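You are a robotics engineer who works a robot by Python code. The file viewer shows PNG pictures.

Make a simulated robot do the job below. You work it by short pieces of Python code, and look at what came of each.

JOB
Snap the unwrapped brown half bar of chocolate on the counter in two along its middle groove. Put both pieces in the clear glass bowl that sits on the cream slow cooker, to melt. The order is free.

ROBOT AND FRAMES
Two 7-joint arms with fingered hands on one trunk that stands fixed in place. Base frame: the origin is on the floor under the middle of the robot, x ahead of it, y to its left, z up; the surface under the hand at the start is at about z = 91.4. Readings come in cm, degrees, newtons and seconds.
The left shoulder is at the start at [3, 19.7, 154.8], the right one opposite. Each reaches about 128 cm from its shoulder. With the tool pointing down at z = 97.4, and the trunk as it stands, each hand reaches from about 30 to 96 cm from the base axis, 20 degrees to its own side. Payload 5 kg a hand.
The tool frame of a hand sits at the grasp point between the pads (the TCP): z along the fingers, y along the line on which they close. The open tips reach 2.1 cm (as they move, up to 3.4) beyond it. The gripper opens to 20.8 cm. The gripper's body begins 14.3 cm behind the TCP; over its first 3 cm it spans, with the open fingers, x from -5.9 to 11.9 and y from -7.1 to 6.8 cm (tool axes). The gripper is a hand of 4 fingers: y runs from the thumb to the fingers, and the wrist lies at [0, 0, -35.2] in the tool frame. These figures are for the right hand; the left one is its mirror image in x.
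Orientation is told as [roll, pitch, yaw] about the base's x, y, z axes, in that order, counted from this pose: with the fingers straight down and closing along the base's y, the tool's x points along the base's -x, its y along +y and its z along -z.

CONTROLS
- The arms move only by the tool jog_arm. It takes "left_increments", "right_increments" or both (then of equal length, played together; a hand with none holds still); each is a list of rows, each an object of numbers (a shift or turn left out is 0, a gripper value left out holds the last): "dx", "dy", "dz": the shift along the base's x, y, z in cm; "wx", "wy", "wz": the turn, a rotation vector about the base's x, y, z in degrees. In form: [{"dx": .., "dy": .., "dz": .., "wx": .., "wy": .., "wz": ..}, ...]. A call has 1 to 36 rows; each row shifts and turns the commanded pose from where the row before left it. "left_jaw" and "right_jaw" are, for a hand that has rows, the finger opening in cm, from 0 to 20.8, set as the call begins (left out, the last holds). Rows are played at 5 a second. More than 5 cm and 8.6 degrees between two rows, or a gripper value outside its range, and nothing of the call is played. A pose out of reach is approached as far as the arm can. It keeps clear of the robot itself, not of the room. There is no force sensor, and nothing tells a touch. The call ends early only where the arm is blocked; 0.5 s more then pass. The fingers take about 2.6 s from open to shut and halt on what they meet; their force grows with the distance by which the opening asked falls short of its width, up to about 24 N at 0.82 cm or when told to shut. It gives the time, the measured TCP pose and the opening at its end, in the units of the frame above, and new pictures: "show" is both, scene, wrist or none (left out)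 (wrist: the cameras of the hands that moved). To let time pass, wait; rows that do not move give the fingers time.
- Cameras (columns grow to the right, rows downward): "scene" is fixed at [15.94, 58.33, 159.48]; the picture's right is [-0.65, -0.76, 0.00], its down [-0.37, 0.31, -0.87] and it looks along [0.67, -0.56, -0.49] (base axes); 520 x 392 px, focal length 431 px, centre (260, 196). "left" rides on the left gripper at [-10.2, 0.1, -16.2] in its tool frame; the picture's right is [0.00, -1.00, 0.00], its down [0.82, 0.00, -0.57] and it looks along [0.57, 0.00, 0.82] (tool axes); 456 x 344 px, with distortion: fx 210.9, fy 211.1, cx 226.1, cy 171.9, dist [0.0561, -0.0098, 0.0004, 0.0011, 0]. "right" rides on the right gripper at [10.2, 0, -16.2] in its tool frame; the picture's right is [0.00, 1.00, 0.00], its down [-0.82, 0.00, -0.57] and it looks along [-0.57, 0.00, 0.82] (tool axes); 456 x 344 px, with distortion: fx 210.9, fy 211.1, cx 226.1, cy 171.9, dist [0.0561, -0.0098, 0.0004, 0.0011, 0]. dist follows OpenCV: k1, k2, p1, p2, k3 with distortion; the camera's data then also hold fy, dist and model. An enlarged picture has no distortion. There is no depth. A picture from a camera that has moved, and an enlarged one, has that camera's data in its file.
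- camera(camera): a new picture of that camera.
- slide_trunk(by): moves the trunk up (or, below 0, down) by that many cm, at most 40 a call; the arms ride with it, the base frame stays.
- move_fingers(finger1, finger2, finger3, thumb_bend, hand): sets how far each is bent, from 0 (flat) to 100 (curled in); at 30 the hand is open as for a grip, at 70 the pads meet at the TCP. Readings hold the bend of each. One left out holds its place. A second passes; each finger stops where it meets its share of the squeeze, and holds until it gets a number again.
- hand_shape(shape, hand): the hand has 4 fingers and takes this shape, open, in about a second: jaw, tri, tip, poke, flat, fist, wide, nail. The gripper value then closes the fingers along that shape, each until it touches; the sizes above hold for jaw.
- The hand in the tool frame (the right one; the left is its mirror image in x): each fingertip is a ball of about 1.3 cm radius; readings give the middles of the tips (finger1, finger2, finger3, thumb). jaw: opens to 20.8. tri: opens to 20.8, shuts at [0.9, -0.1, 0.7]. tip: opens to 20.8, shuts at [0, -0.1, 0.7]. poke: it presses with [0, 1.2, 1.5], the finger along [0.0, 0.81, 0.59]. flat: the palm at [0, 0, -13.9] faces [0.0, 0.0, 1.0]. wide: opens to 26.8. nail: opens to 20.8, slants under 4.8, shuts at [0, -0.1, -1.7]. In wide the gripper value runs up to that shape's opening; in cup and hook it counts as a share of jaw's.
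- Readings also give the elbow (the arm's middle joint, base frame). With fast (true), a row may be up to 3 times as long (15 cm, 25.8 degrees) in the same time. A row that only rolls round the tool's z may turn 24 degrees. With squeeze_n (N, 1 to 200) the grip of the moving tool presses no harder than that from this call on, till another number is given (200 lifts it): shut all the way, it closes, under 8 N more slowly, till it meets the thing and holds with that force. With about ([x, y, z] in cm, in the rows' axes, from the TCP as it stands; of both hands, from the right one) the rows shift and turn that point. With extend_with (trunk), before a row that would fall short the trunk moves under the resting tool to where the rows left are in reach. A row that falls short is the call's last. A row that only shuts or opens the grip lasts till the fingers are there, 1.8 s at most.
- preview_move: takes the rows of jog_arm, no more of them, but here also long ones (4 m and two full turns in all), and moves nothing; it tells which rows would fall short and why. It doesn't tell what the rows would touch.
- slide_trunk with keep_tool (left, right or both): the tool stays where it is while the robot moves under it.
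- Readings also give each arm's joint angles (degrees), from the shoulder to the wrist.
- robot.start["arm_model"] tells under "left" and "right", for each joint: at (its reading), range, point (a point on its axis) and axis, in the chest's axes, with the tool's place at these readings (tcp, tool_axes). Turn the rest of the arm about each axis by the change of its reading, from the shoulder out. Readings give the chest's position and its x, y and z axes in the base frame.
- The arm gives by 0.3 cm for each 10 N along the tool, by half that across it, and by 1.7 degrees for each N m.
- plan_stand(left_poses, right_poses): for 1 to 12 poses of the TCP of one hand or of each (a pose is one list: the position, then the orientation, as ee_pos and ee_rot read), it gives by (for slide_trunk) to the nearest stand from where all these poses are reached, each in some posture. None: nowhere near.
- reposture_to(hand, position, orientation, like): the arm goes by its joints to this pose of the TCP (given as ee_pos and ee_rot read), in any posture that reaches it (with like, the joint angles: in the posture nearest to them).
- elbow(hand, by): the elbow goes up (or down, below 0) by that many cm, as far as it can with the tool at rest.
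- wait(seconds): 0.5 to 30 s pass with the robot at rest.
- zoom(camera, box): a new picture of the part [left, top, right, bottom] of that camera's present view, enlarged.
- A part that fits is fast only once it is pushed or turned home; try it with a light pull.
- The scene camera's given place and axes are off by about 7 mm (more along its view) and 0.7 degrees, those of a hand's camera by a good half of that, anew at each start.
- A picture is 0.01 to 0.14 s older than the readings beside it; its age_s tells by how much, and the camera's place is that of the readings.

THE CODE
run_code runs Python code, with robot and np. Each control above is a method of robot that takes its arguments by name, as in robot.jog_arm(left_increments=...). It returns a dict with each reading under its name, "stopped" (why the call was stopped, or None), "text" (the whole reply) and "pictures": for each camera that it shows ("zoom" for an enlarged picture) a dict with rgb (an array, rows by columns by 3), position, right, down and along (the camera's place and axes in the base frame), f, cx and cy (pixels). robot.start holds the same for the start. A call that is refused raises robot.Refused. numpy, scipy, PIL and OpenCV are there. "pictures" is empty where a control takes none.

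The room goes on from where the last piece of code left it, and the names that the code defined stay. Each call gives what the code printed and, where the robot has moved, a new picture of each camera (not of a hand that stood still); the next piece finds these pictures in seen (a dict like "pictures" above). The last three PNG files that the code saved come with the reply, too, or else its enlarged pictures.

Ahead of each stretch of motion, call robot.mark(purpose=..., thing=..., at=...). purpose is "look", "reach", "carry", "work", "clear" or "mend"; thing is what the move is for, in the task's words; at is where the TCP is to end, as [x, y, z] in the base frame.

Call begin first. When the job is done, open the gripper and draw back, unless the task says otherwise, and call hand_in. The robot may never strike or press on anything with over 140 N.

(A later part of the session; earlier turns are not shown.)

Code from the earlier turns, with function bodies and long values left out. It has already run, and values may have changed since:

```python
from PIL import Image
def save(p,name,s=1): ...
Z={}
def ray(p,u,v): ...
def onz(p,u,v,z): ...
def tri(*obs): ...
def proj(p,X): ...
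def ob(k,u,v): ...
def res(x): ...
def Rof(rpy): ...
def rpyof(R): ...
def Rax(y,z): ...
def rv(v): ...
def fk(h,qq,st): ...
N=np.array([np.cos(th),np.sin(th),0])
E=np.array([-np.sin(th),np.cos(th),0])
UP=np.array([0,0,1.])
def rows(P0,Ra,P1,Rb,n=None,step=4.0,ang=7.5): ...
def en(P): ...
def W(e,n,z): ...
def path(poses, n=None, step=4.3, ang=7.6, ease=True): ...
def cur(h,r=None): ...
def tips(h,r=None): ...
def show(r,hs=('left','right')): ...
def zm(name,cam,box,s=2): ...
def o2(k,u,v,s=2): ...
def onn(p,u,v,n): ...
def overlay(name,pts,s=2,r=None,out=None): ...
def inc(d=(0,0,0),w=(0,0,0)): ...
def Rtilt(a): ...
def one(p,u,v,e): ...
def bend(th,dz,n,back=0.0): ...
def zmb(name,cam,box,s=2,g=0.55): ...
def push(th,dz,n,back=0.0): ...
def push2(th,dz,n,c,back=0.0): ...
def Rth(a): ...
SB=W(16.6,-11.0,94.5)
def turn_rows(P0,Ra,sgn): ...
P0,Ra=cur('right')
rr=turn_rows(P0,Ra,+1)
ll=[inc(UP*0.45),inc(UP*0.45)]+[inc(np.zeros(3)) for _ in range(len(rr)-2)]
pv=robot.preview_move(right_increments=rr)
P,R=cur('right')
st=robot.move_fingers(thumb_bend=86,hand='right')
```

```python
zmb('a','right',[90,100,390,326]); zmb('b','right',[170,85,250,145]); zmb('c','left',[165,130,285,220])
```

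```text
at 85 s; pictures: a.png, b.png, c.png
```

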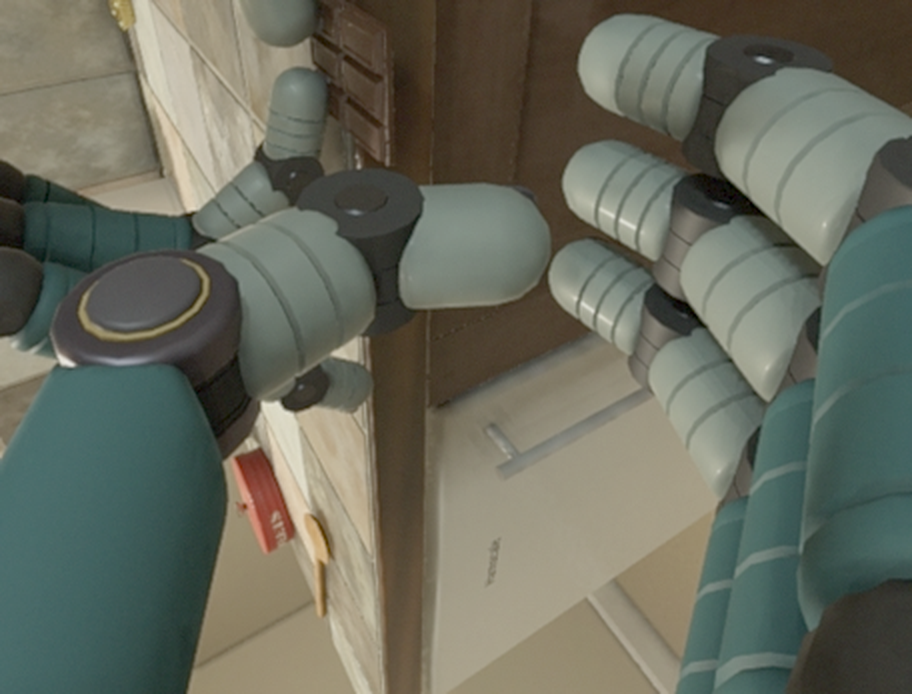

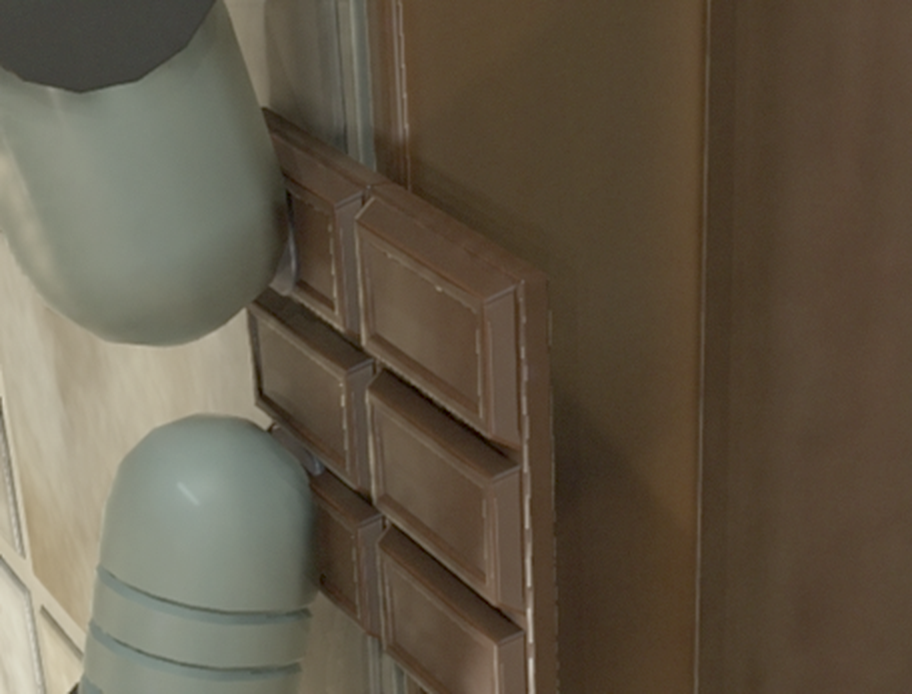

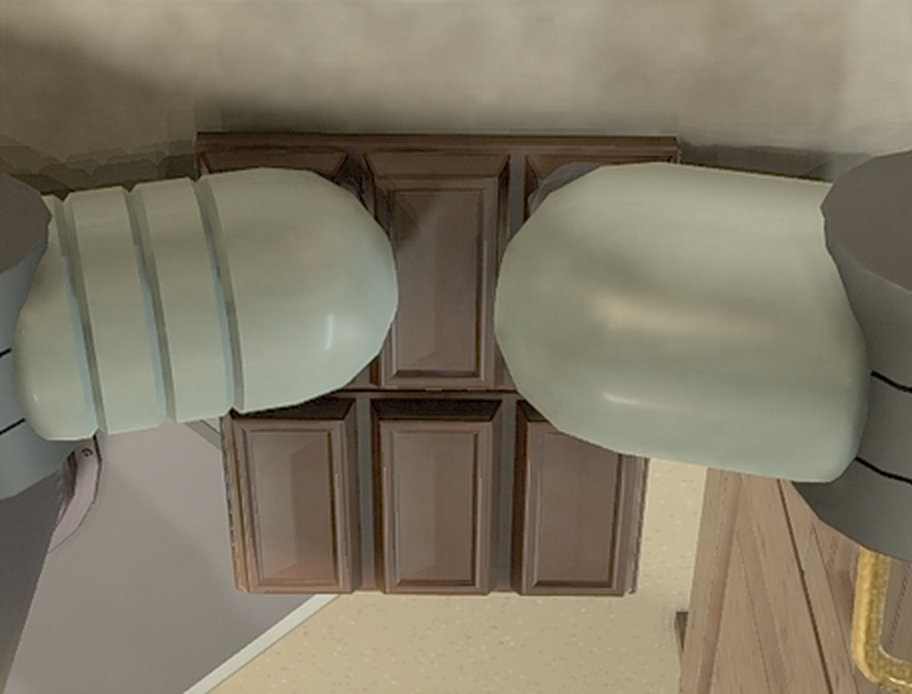

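```python
P,R=cur('right')
def ontx(k,u,v,x):
    o,d=ray(*o2(k,u,v)); o=R.T@(o-P); d=R.T@d; return o+d*(x-o[0])/d[0]
for nm,(u,v),x in [('thumb DIP',(360,197),1.7),('thumb PIP',(145,293),2.0),('f2 DIP',(718,195),1.4),('f1 DIP',(768,55),5.1),('nail tip',(533,195),0.7),('nail tip0',(533,195),0.0),('thumb end',(551,245),0)]:
    t=ontx('a',u,v,x); print(nm,np.round(t,2),np.round(en(P+R@t),2))
print('right cam: B outer corner top of base',np.round(en(onz(*o2('b',525,280),91.66)),2),'groove',np.round(en(onz(*o2('b',370,190),91.66)),2),'A corner',np.round(en(onz(*o2('b',262,110),91.66)),2))
print('by e', np.round(en(one(*o2('b',525,280),13.9)),2), np.round(en(one(*o2('b',548,276),13.9)),2), np.round(en(one(*o2('b',370,190),13.9)),2))
for nm,(u,v) in [('B l',(236,592)),('B r',(636,595)),('g l',(222,388)),('g r',(653,392)),('A l',(197,148)),('A r',(679,152))]:
    print(nm,np.round(en(onz(*o2('c',u,v),91.66)),2))
x,e_=tri(o2('b',525,280),o2('c',636,595)); print('tri B r',np.round(en(x),2),e_)
print(np.round([en(t) for t in tips('left')],2))
```

```text
thumb DIP [ 1.7  -1.53 -2.8 ] [ 14.8  -12.59  96.96]
thumb PIP [ 2.   -5.37 -6.67] [ 14.49 -14.04 102.21]
f2 DIP [ 1.4   7.41 -2.3 ] [ 15.12 -16.6   88.95]
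f1 DIP [ 5.1   7.47 -2.48] [ 11.42 -16.78  88.98]
nail tip [ 0.7   3.   -1.16] [ 15.81 -13.42  92.22]
nail tip0 [ 0.    3.22 -0.05] [ 16.51 -12.57  91.47]
thumb end [ 0.    3.34 -2.49] [ 16.51 -14.74  92.58]
right cam: B outer corner top of base [14.13 -3.81 91.66] groove [14.18 -0.1  91.66] A corner [14.01  2.95 91.66]
by e [13.9  -4.41 91.97] [13.9  -4.42 91.72] [13.9  -0.98 92.04]
B l [19.41 -4.5  91.66]
B r [13.96 -4.51 91.66]
g l [19.33 -1.03 91.66]
g r [13.99 -1.04 91.66]
A l [19.35  2.34 91.66]
A r [13.95  2.34 91.66]
tri B r [13.98 -4.27 91.9 ] [0.021366153281080193, 0.021366153281079634]
[[32.68  4.37 93.39]
 [18.22  0.83 92.9 ]
 [32.69 -2.98 93.35]
 [14.23  0.87 93.28]]
at 85 s; pictures: none, as the robot has not moved
```

```python
from PIL import ImageDraw
def overlay(k,out,extra=[]):
    p=Z[k];a=(np.asarray(p['rgb'])/255.)**0.55*255
    im=Image.fromarray(a.astype(np.uint8)).resize((p['rgb'].shape[1]*2,p['rgb'].shape[0]*2),Image.LANCZOS);d=ImageDraw.Draw(im)
    for h in('left','right'):
        for i,t in enumerate(tips(h)):
            r=1.45 if i==3 else 1.3
            o=np.array(p['position']);v=t-o;D=np.linalg.norm(v);v/=D
            if v@np.array(p['along'])<0.3: continue
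            a1=np.cross(v,[0,0,1.]);a1/=np.linalg.norm(a1);a2=np.cross(v,a1)
            pts=[tuple(2*proj(p,t-v*r*r/D+r*np.sqrt(1-r*r/D/D)*(a1*np.cos(q)+a2*np.sin(q)))) for q in np.linspace(0,2*np.pi,50)]
            d.line(pts,fill=(255,0,0),width=1)
    for A,B,c in extra:
        d.line([tuple(2*proj(p,A)),tuple(2*proj(p,B))],fill=c,width=1)
    im.save(out+'.png')
ex=[(W(10,-1.04,91.35),W(23,-1.04,91.35),(0,255,0)),(W(10,-0.22,91.35),W(23,-0.22,91.35),(0,255,255))]
overlay('a','a',ex);overlay('b','b',ex);overlay('c','c',ex)
```

```text
at 85 s; pictures: a.png, b.png, c.png
```

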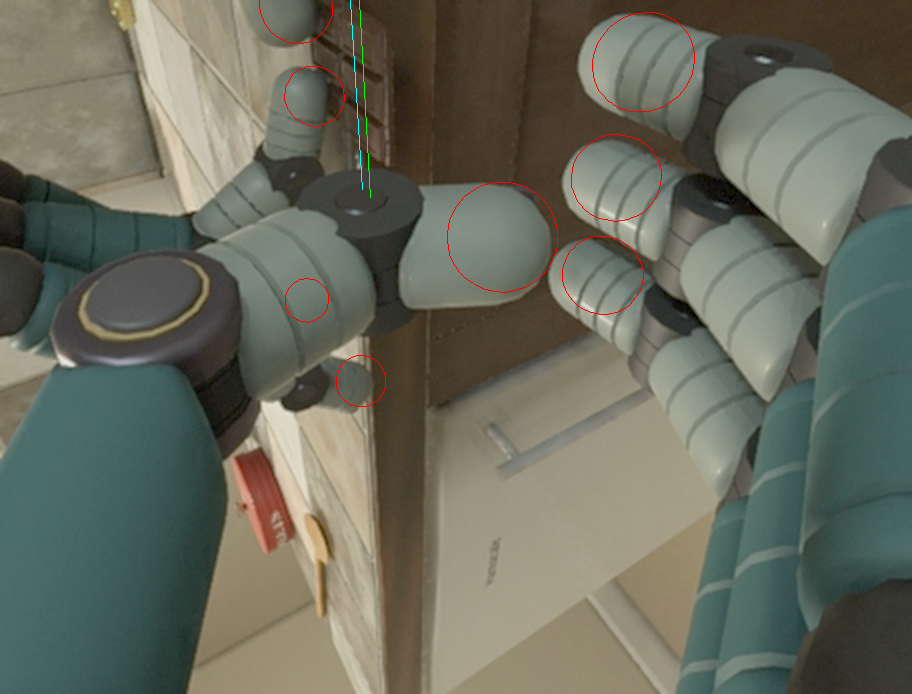

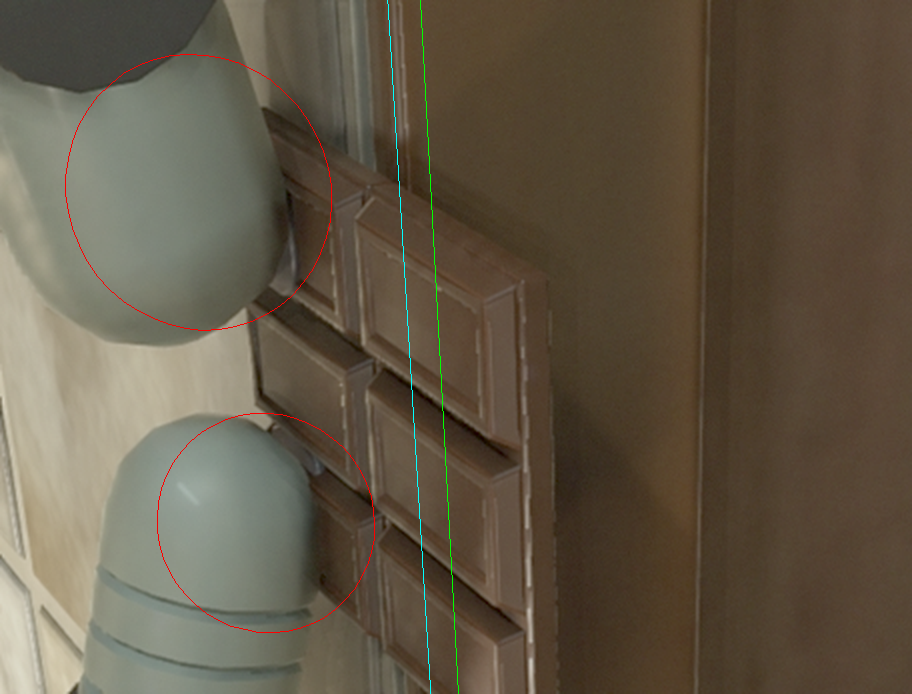

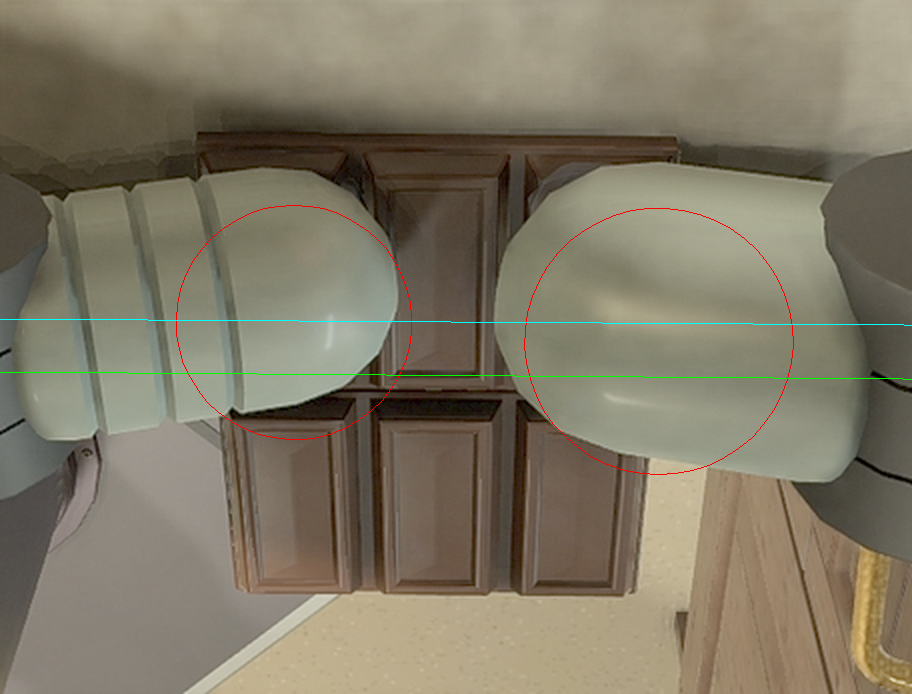

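```python
zmb('a','scene',[245,305,325,365]); 
p=Z['a']
for n_,z_ in[(-1.04,91.35),(-0.22,91.35),(-1.53,91.9),(-5,91.9)]:
    print(n_,[np.round(2*proj(p,W(e_,n_,z_))) for e_ in (13.8,19.2)])
zmb('b','scene',[215,270,375,391]); zmb('c','left',[0,60,456,344])
```

```text
-1.04 [array([472., 327.]), array([461., 596.])]
-0.22 [array([421., 324.]), array([407., 592.])]
-1.53 [array([504., 303.]), array([494., 572.])]
-5 [array([722., 316.]), array([724., 586.])]
at 85 s; pictures: a.png, b.png, c.png
```

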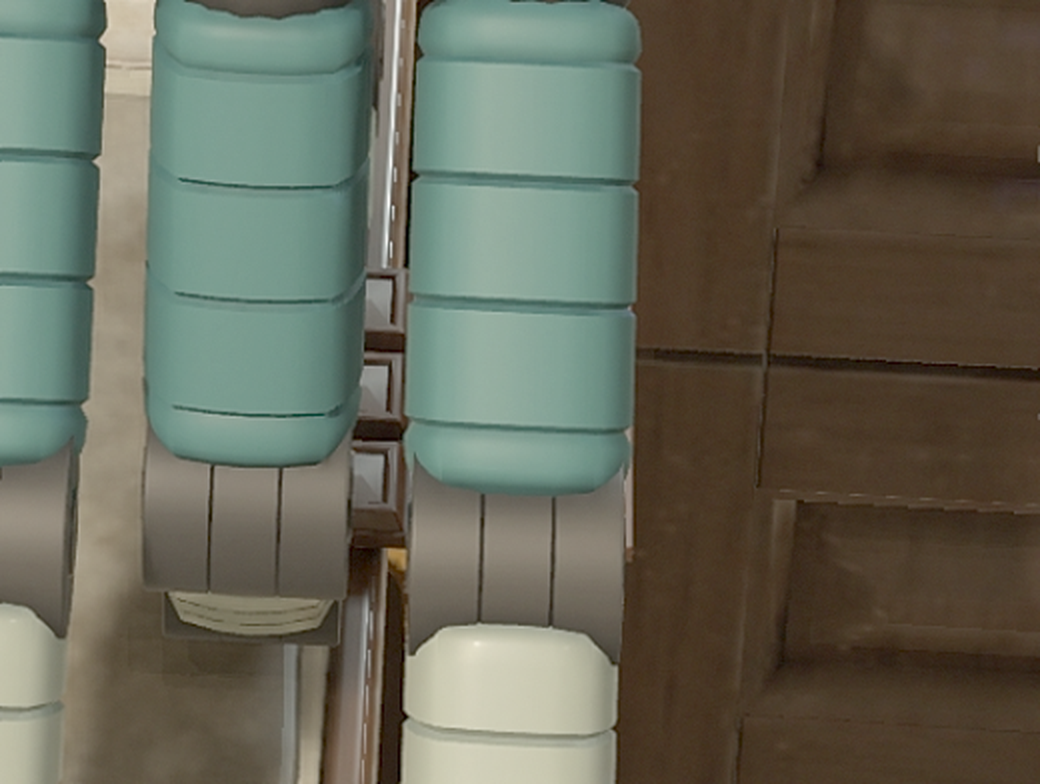

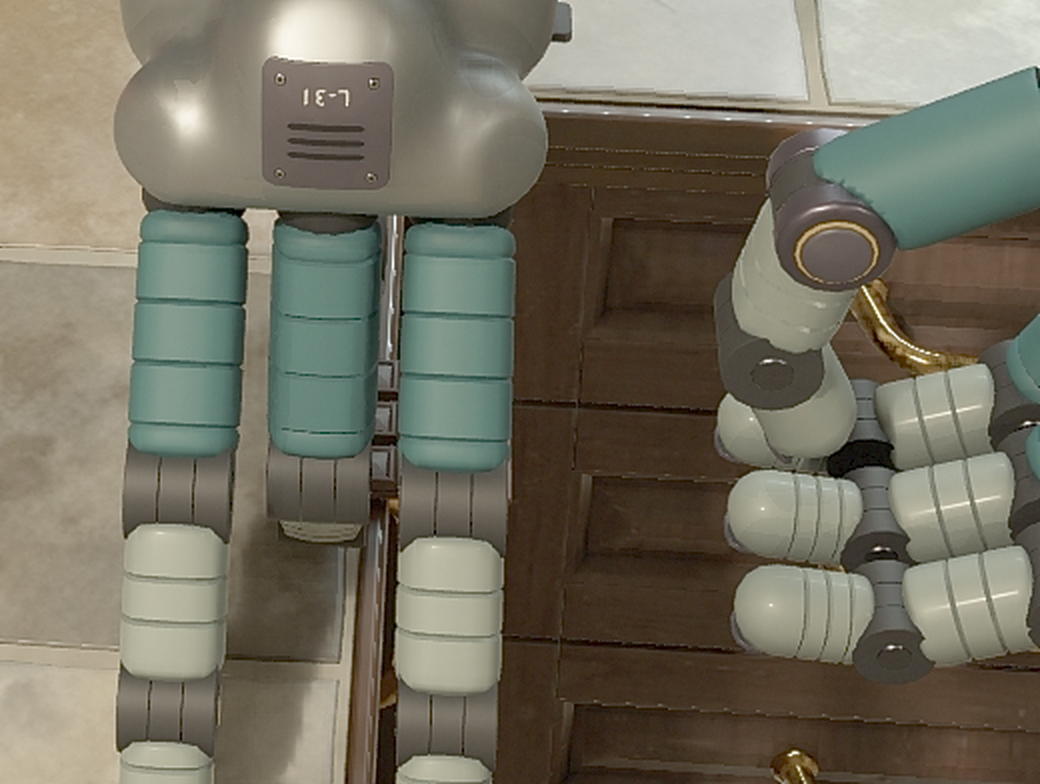

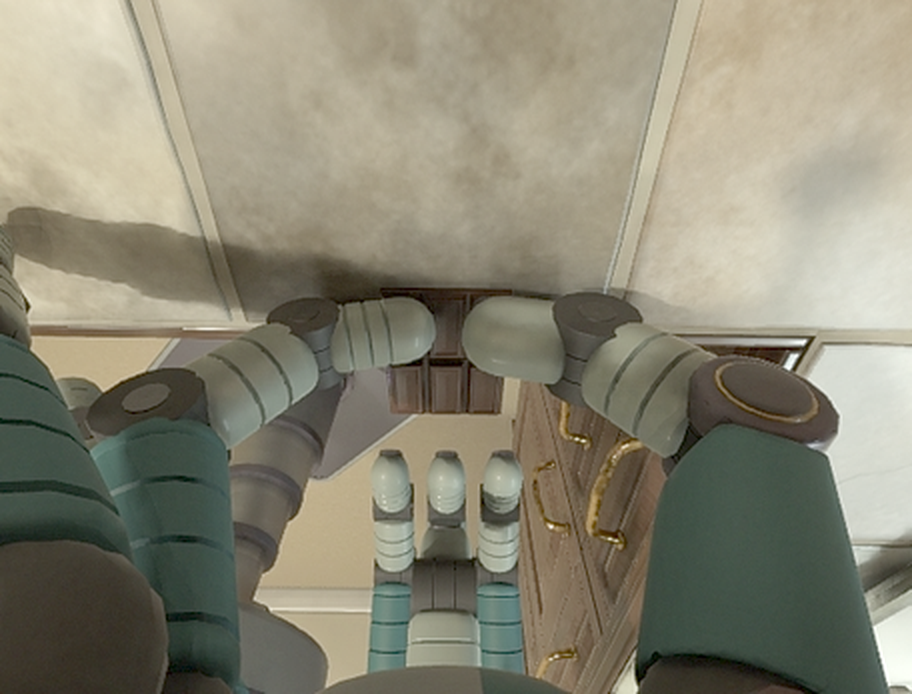

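```python
P,R=cur('right')
d=N*7.0+UP*0.5
rr=[inc(d*f) for f in (0.15,0.33,0.33,0.19)]
print(robot.preview_move(right_increments=rr+[inc(N*2.3),inc(-UP*0.6)])['text'][:500])
robot.mark(purpose='reach',thing='half bar of chocolate',at=[float(x) for x in P+N*9.3])
st=robot.jog_arm(right_increments=rr)
show(st); print(st['chest axes'][2]); print(np.round([en(t) for t in tips('right')],2))
zmb('a','right',[165,95,305,200]); zmb('b','left',[155,135,295,240]); zmb('c','scene',[225,275,365,380])
```

```text
every row is in reach
right fingertips at the last pose, as now bent (base frame): [[61.3, 10.4, 88.7], [58.6, 13.0, 88.7], [56.0, 15.7, 88.6], [58.1, 12.5, 93.5]]
t 86.5 stopped None
left [62.04, 16.18, 91.37] [16.29  0.79 91.37] [0.0, -0.2, 45.7] w 1.13 bend [0.0, 73.0, 0.0, 59.0] 
  tips [[-3.62, 16.36, -1.97], [0.05, 1.8, -1.51], [3.73, 16.4, -1.95], [-0.06, -2.07, -1.9]] 
  q [-15.0, 56.6, -21.3, 108.4, -8.4, 17.8, 146.5] elbow [44.13, 18.76, 167.45]
right [58.69, 12.93, 94.59] [16.4  -3.87 94.59] [-60.0, -0.1, 135.6] w 5.01 bend [52.0, 52.0, 52.0, 88.0] 
  tips [[3.67, 5.94, 0.77], [0.05, 5.83, 0.8], [-3.76, 6.04, 0.86], [0.03, 2.4, -3.21]] 
  q [65.3, 106.3, 48.9, 129.9, 3.5, -44.4, 49.9] elbow [24.96, -51.21, 113.81]
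[0.0023, -0.0006, 1.0]
[[12.73 -6.17 89.05]
 [16.35 -6.1  89.14]
 [20.16 -6.16 88.94]
 [16.36 -7.85 94.12]]
at 86 s; pictures: scene, right, a.png, b.png, c.png
```

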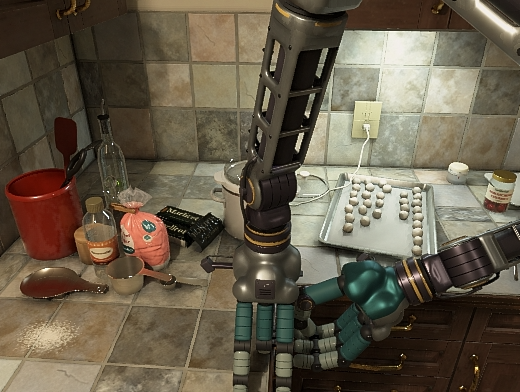

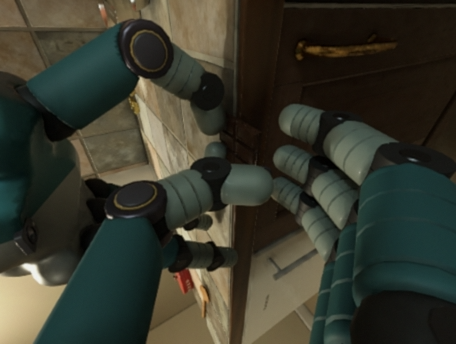

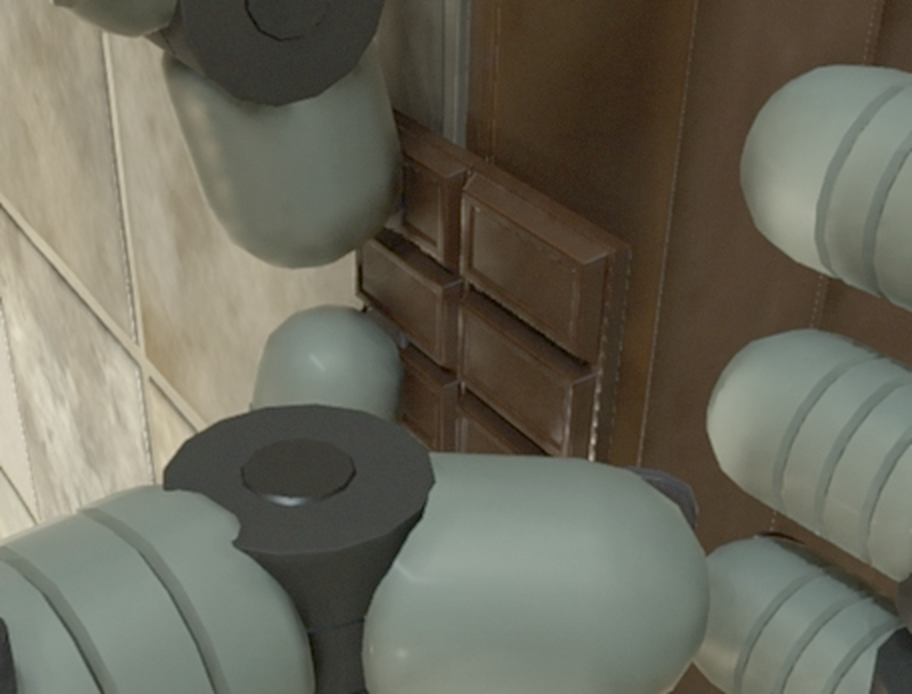

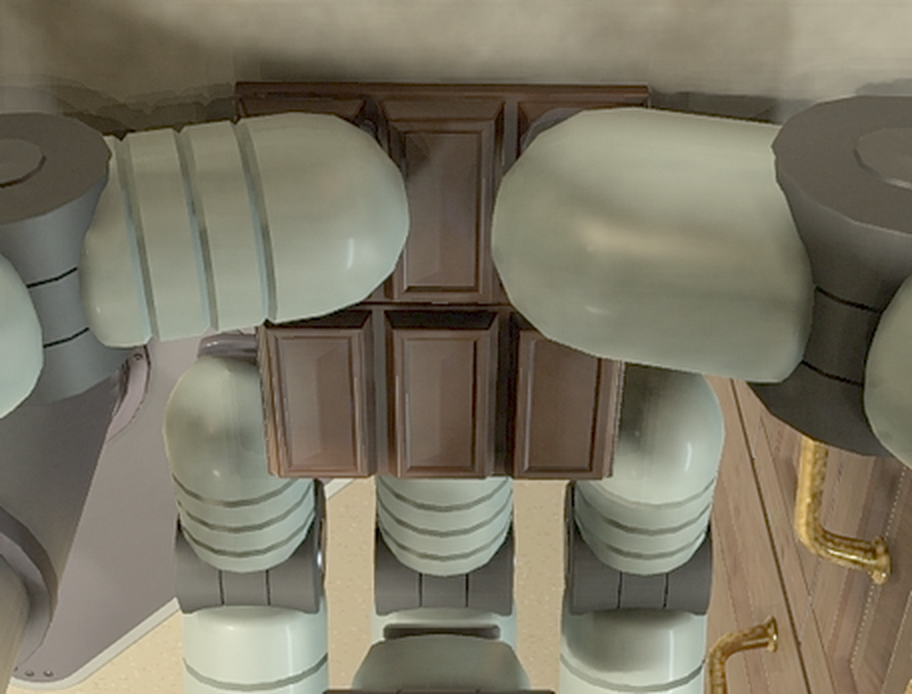

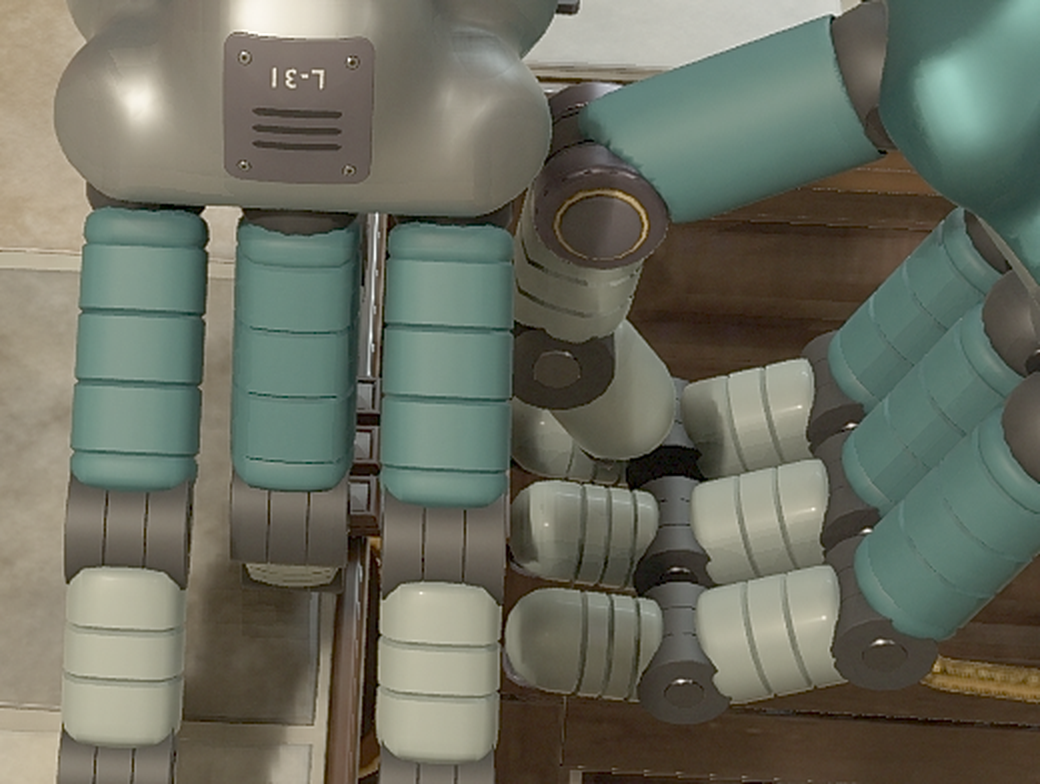

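```python
st=robot.move_fingers(thumb_bend=82,hand='right')
show(st); print(st['chest axes'][2]); print(np.round([en(t) for t in tips('right')],2))
zmb('a','right',[165,115,305,220]); zmb('b','left',[155,135,295,240])
```

```text
t 87.8 stopped None
left [62.08, 16.14, 91.36] [16.23  0.79 91.36] [-0.1, -0.2, 45.7] w 1.03 bend [0.0, 73.0, 0.0, 59.0] 
  tips [[-3.62, 16.36, -1.97], [-0.03, 1.64, -1.56], [3.73, 16.4, -1.95], [-0.06, -2.07, -1.9]] 
  q [-14.9, 56.6, -21.2, 108.4, -8.4, 17.6, 146.4] elbow [44.13, 18.54, 167.58]
right [58.66, 12.93, 94.61] [16.42 -3.89 94.61] [-60.2, -0.1, 135.4] w 5.3 bend [52.0, 52.0, 52.0, 84.0] 
  tips [[3.67, 5.94, 0.77], [0.05, 5.83, 0.8], [-3.76, 6.04, 0.86], [-0.02, 1.95, -3.31]] 
  q [65.5, 106.4, 48.9, 130.0, 3.3, -44.3, 49.9] elbow [24.82, -51.12, 113.93]
[0.0022, -0.0007, 1.0]
[[12.76 -6.18 89.07]
 [16.38 -6.1  89.15]
 [20.19 -6.14 88.95]
 [16.45 -7.74 94.56]]
at 88 s; pictures: scene, a.png, b.png
```

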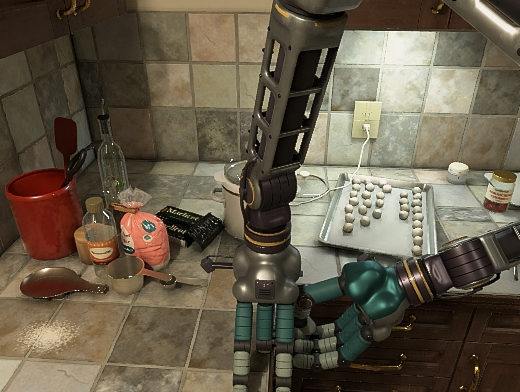

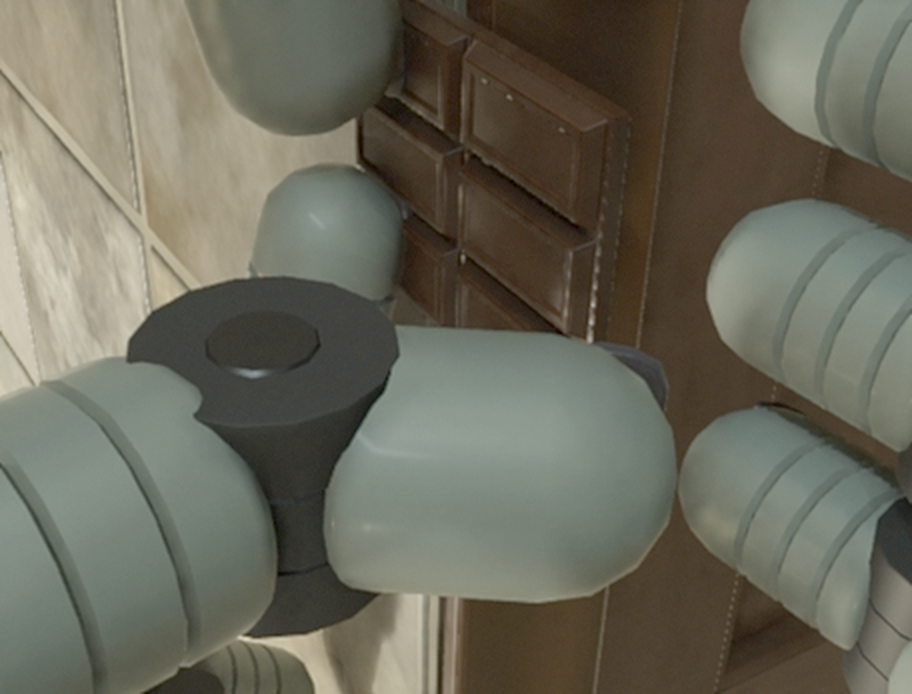

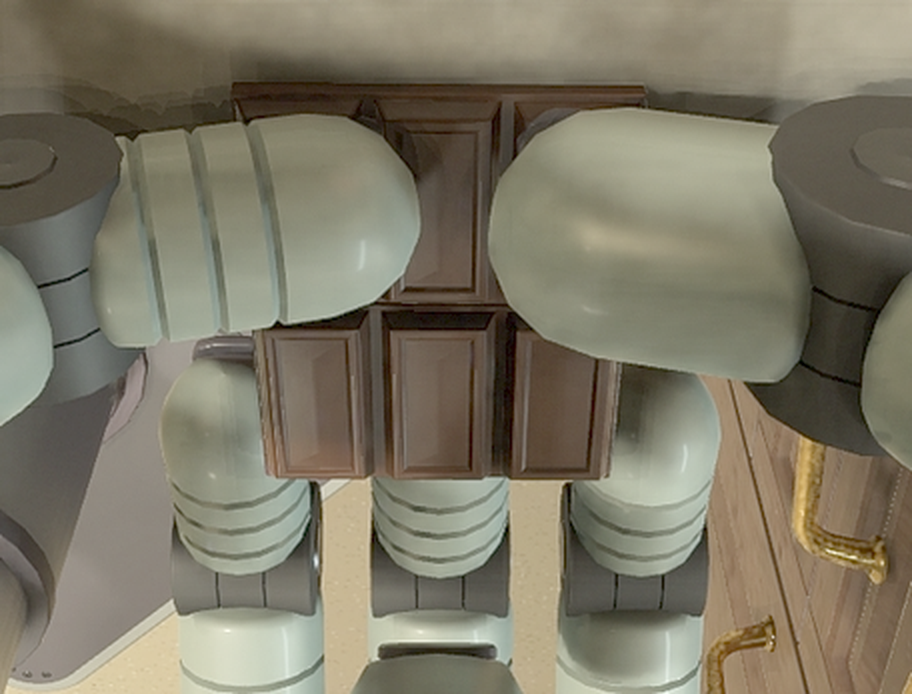

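```python
P,R=cur('right');C=tips('right')[1]
Rk=rv(E*5);P1=C+Rk@(P-C)+N*1.0
rr=rows(P,R,P1,Rk@R,n=4)
ll=[inc(-N*0.045,E*2.5) for _ in range(4)]
print(robot.preview_move(left_increments=ll,right_increments=rr)['text'][:500])
st=robot.jog_arm(left_increments=ll,right_increments=rr)
show(st); print(st['chest axes'][2]); print(np.round([en(t) for t in tips('right')],2)); print(np.round([en(t) for t in tips('left')],2))
zmb('a','right',[165,105,305,210]); zmb('b','left',[155,135,295,240]); zmb('c','scene',[225,275,365,380])
```

```text
every row is in reach
left fingertips at the last pose, as now bent (base frame): [[52.9, 30.5, 91.7], [60.8, 17.5, 92.0], [47.8, 25.3, 93.0], [63.5, 15.0, 92.2]]
right fingertips at the last pose, as now bent (base frame): [[60.4, 9.5, 89.3], [57.7, 12.1, 89.3], [55.1, 14.7, 89.2], [56.9, 11.3, 94.9]]
t 89.2 stopped None
left [62.06, 16.02, 91.35] [16.16  0.69 91.35] [-0.2, 9.3, 45.5] w 1.22 bend [0.0, 73.0, 0.0, 59.0] 
  tips [[-3.62, 16.36, -1.97], [-0.08, 1.77, -1.52], [3.73, 16.4, -1.95], [0.04, -1.87, -1.99]] 
  q [-4.0, 56.0, -12.6, 101.8, -6.3, 28.5, 138.8] elbow [44.91, 25.53, 165.39]
right [59.67, 13.97, 94.57] [16.43 -2.44 94.57] [-55.2, -0.1, 135.6] w 5.3 bend [52.0, 52.0, 52.0, 83.0] 
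  tips [[3.67, 5.94, 0.77], [0.05, 5.83, 0.8], [-3.76, 6.04, 0.86], [0.07, 2.15, -3.42]] 
  q [59.0, 104.5, 51.6, 129.1, 10.6, -49.9, 50.3] elbow [29.43, -49.76, 116.3]
[0.0022, -0.0005, 1.0]
[[12.76 -5.2  89.25]
 [16.38 -5.12 89.33]
 [20.19 -5.19 89.13]
 [16.35 -6.48 94.76]]
[[32.53  4.57 92.65]
 [17.93  1.02 92.83]
 [32.57 -2.68 93.82]
 [14.3   0.98 93.33]]
at 89 s; pictures: scene, right, left, a.png, b.png, c.png
```

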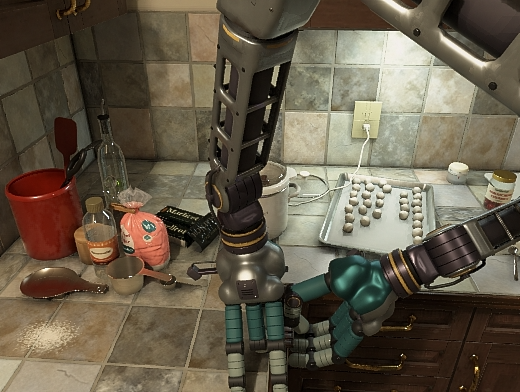

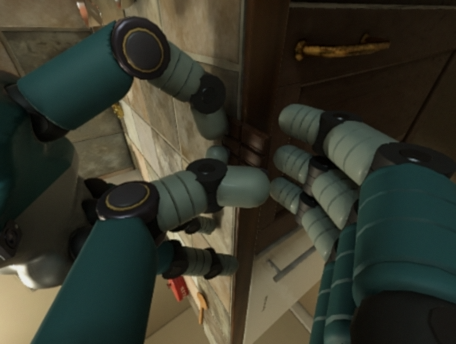

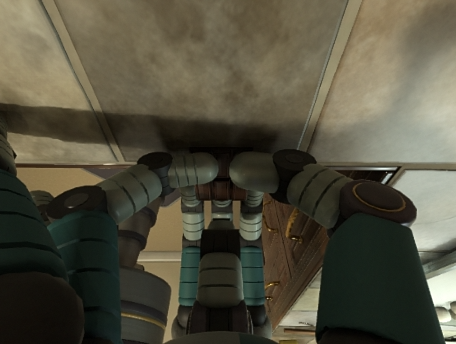

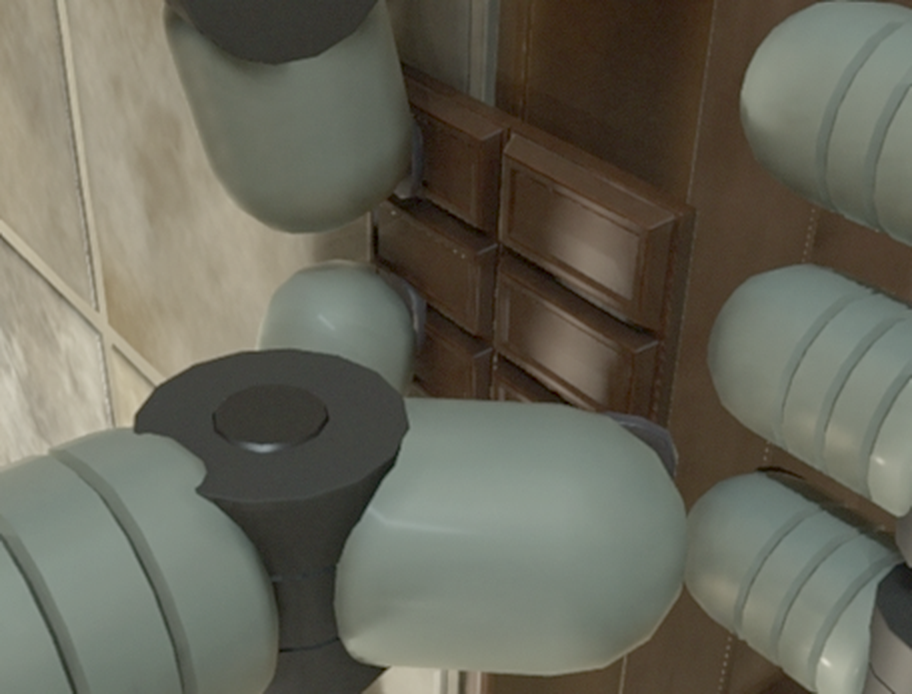

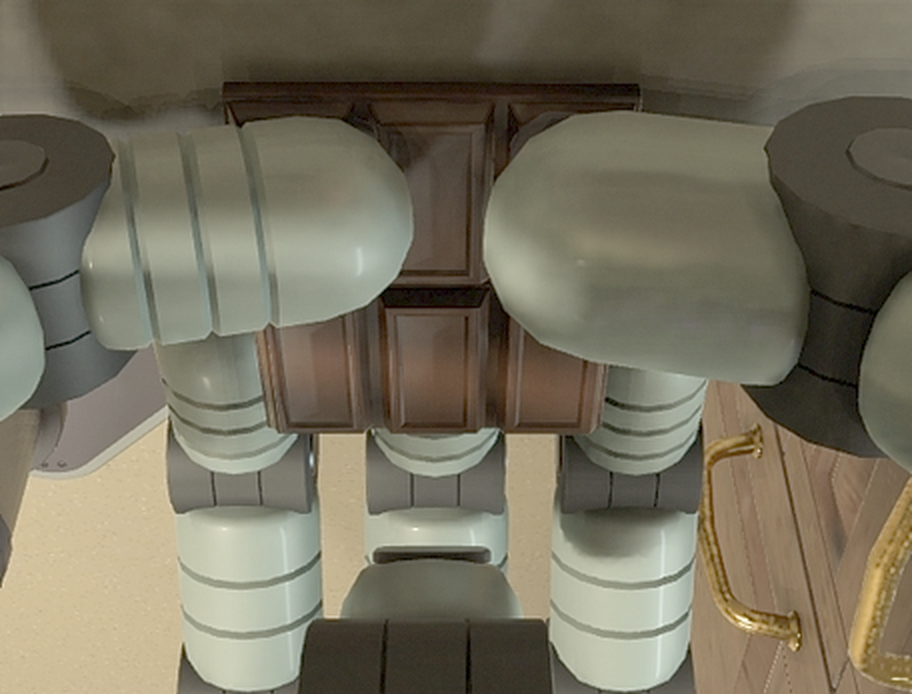

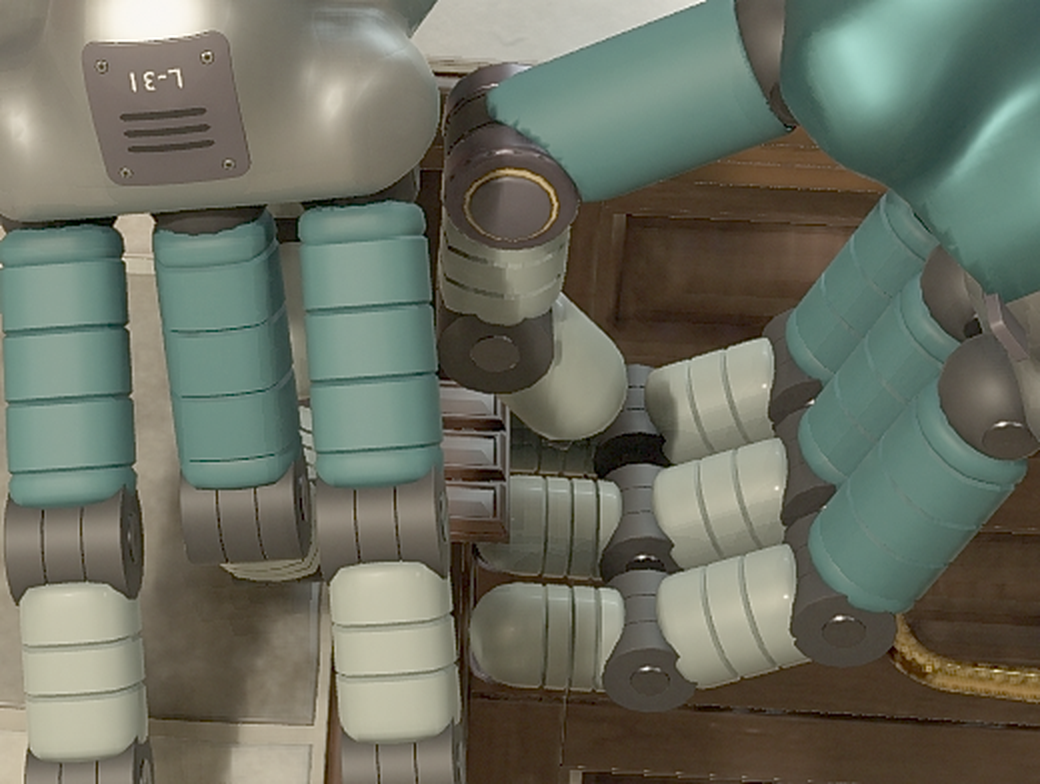

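```python
st=robot.move_fingers(thumb_bend=78,hand='right')
print(st['time_s'],st['right_bend'],st['right_fingertips']); print(np.round([en(t) for t in tips('right')],2))
zmb('a','right',[165,105,305,210])
```

```text
91.2 [52.0, 52.0, 52.0, 78.0] [[3.67, 5.94, 0.77], [0.05, 5.83, 0.8], [-3.76, 6.04, 0.86], [-0.04, 0.76, -0.74]]
[[12.72 -5.2  89.23]
 [16.34 -5.12 89.31]
 [20.15 -5.19 89.11]
 [16.42 -3.49 94.35]]
at 91 s; pictures: scene, a.png
```

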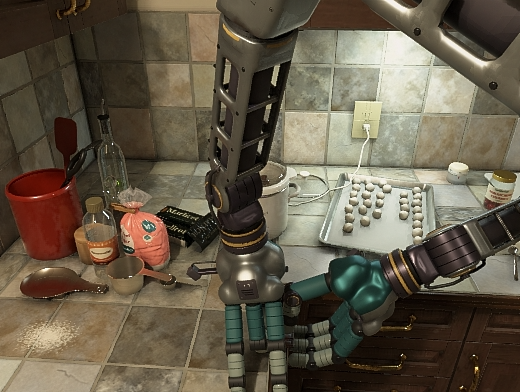

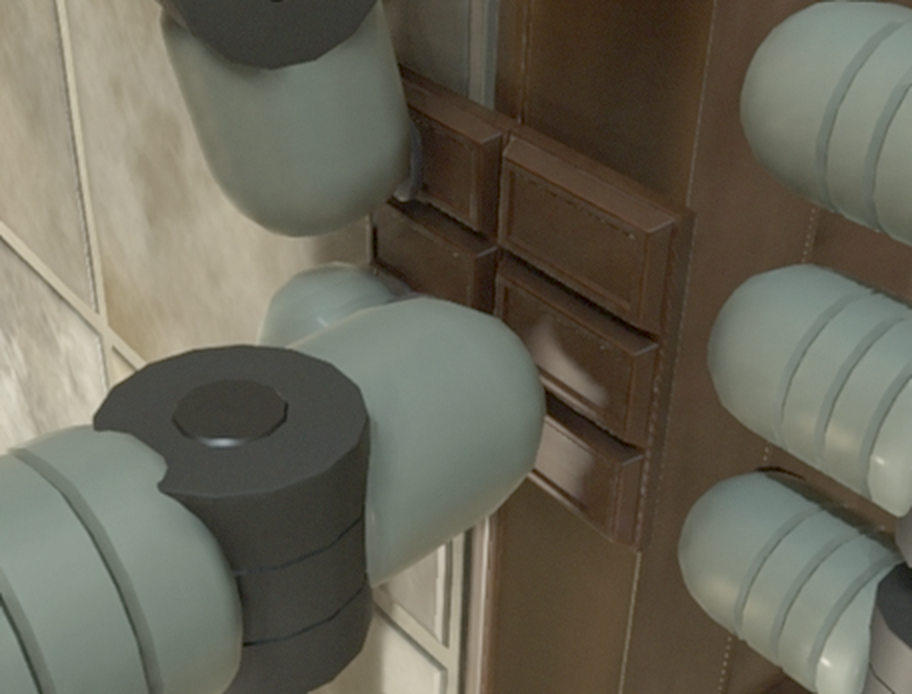

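```python
P,R=cur('right');C=tips('right')[3]
Rk=rv(-E*13.5);C1=W(16.42,-4.15,93.4);P1=C1+Rk@(P-C)
rr=rows(P,R,P1,Rk@R,n=4)
print(robot.preview_move(right_increments=rr)['text'][:500])
robot.mark(purpose='reach',thing='half bar of chocolate',at=[float(x) for x in P1])
st=robot.jog_arm(right_increments=rr)
show(st); print(st['chest axes'][2]); print(np.round([en(t) for t in tips('right')],2)); print(np.round([en(t) for t in tips('left')],2))
zmb('a','right',[165,105,305,210]); zmb('b','left',[155,135,295,240]); zmb('c','scene',[245,295,345,370])
```

```text
every row is in reach
right fingertips at the last pose, as now bent (base frame): [[60.8, 9.9, 88.1], [58.1, 12.5, 88.1], [55.5, 15.1, 88.0], [58.5, 12.9, 93.5]]
t 92.5 stopped None
left [62.04, 16.16, 91.43] [16.27  0.78 91.43] [-0.3, 9.3, 45.6] w 1.13 bend [0.0, 73.0, 0.0, 59.0] 
  tips [[-3.62, 16.36, -1.97], [0.0, 1.7, -1.58], [3.73, 16.4, -1.95], [-0.04, -2.0, -2.07]] 
  q [-4.0, 55.9, -12.6, 101.9, -6.3, 28.5, 138.8] elbow [44.89, 26.07, 165.42]
right [59.14, 13.42, 93.8] [16.42 -3.21 93.8 ] [-68.8, -0.2, 135.4] w 5.1 bend [52.0, 52.0, 52.0, 78.0] 
  tips [[3.67, 5.94, 0.77], [0.05, 5.83, 0.8], [-3.76, 6.04, 0.86], [0.01, 0.64, -0.75]] 
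  q [70.9, 109.8, 44.7, 125.9, -12.4, -33.6, 56.5] elbow [20.31, -51.04, 110.78]
[0.0017, -0.0005, 1.0]
[[12.77 -4.65 87.97]
 [16.39 -4.57 88.08]
 [20.2  -4.58 87.87]
 [16.41 -4.14 93.47]]
[[32.65  4.63 92.7 ]
 [17.98  1.03 92.98]
 [32.68 -2.63 93.87]
 [14.28  1.16 93.48]]
at 92 s; pictures: scene, right, a.png, b.png, c.png
```

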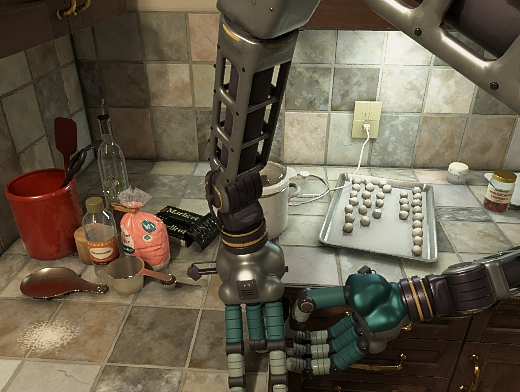

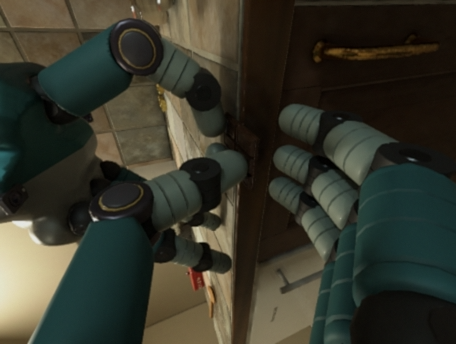

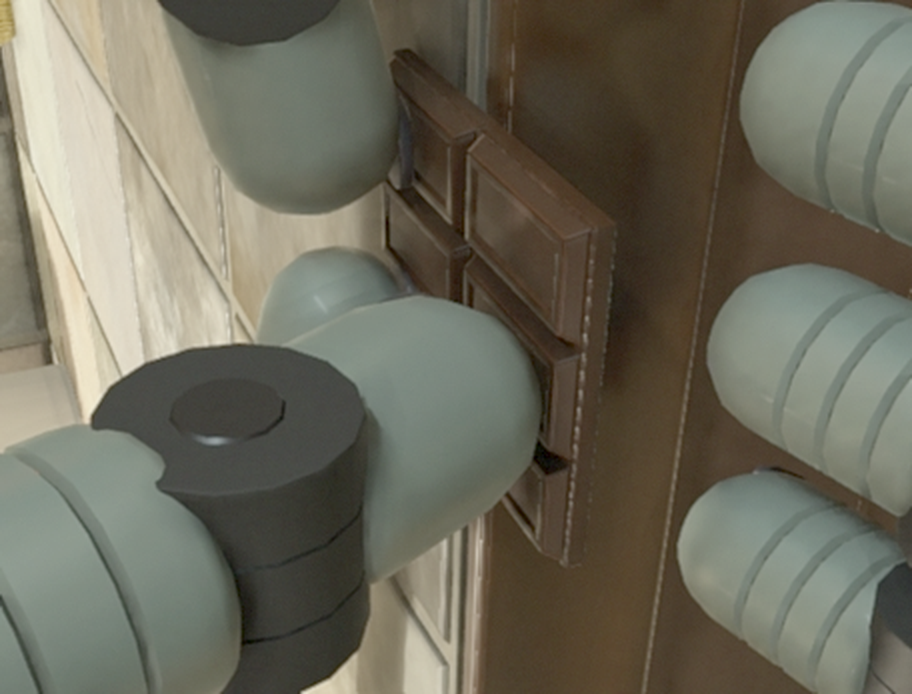

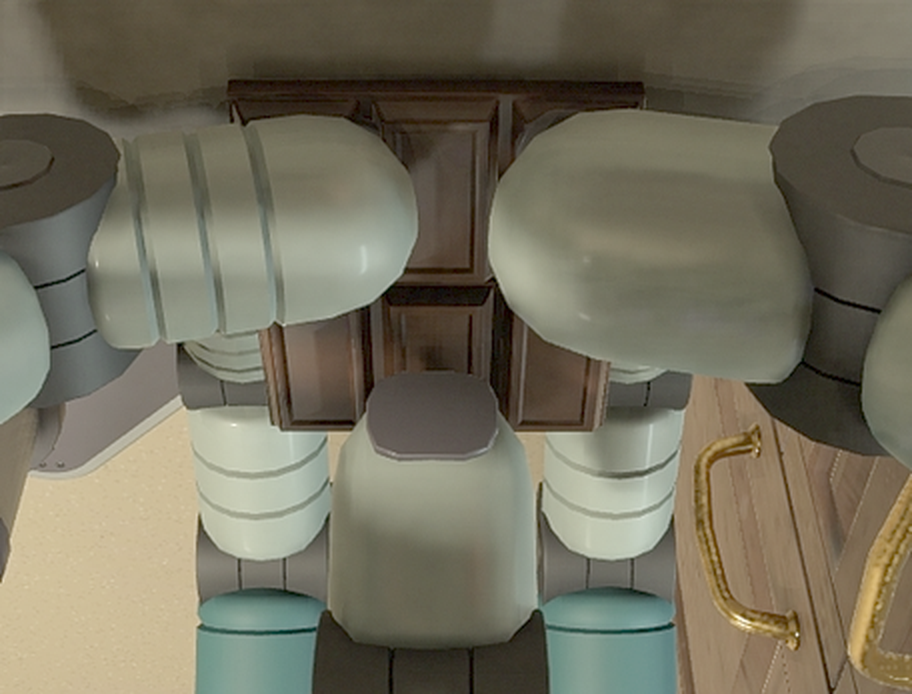

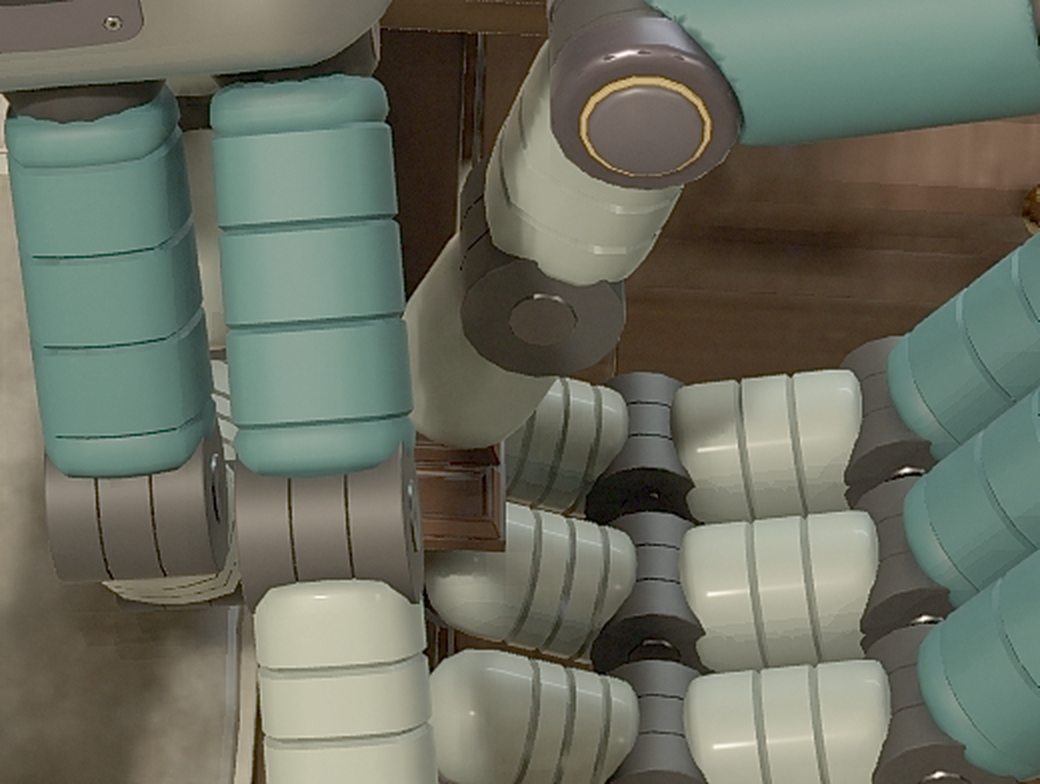

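```python
st=robot.move_fingers(finger1=61,finger2=62.5,finger3=61,hand='right')
show(st); print(st['chest axes'][2]); print(np.round([en(t) for t in tips('right')],2))
zmb('a','right',[165,105,305,210]); zmb('c','scene',[245,295,345,370])
```

```text
t 93.8 stopped None
left [62.05, 16.15, 91.44] [16.26  0.78 91.44] [-0.3, 9.3, 45.8] w 1.18 bend [0.0, 73.0, 0.0, 59.0] 
  tips [[-3.62, 16.36, -1.97], [0.0, 1.7, -1.58], [3.73, 16.4, -1.95], [-0.03, -1.87, -2.03]] 
  q [-4.0, 55.9, -12.6, 101.9, -6.3, 28.4, 138.8] elbow [44.95, 25.55, 165.18]
right [59.08, 13.48, 93.85] [16.5  -3.21 93.85] [-68.6, -0.2, 135.4] w 3.5 bend [61.0, 61.0, 61.0, 78.0] 
  tips [[3.78, 3.56, 0.8], [0.0, 3.63, 0.89], [-3.66, 3.69, 0.91], [-0.01, 0.54, -0.49]] 
  q [70.7, 109.7, 44.8, 125.9, -12.2, -33.7, 56.6] elbow [20.6, -51.41, 110.89]
[0.0019, -0.0005, 1.0]
[[12.74 -3.77 90.23]
 [16.52 -3.7  90.15]
 [20.18 -3.7  90.1 ]
 [16.52 -3.86 93.53]]
at 94 s; pictures: scene, right, a.png, c.png
```

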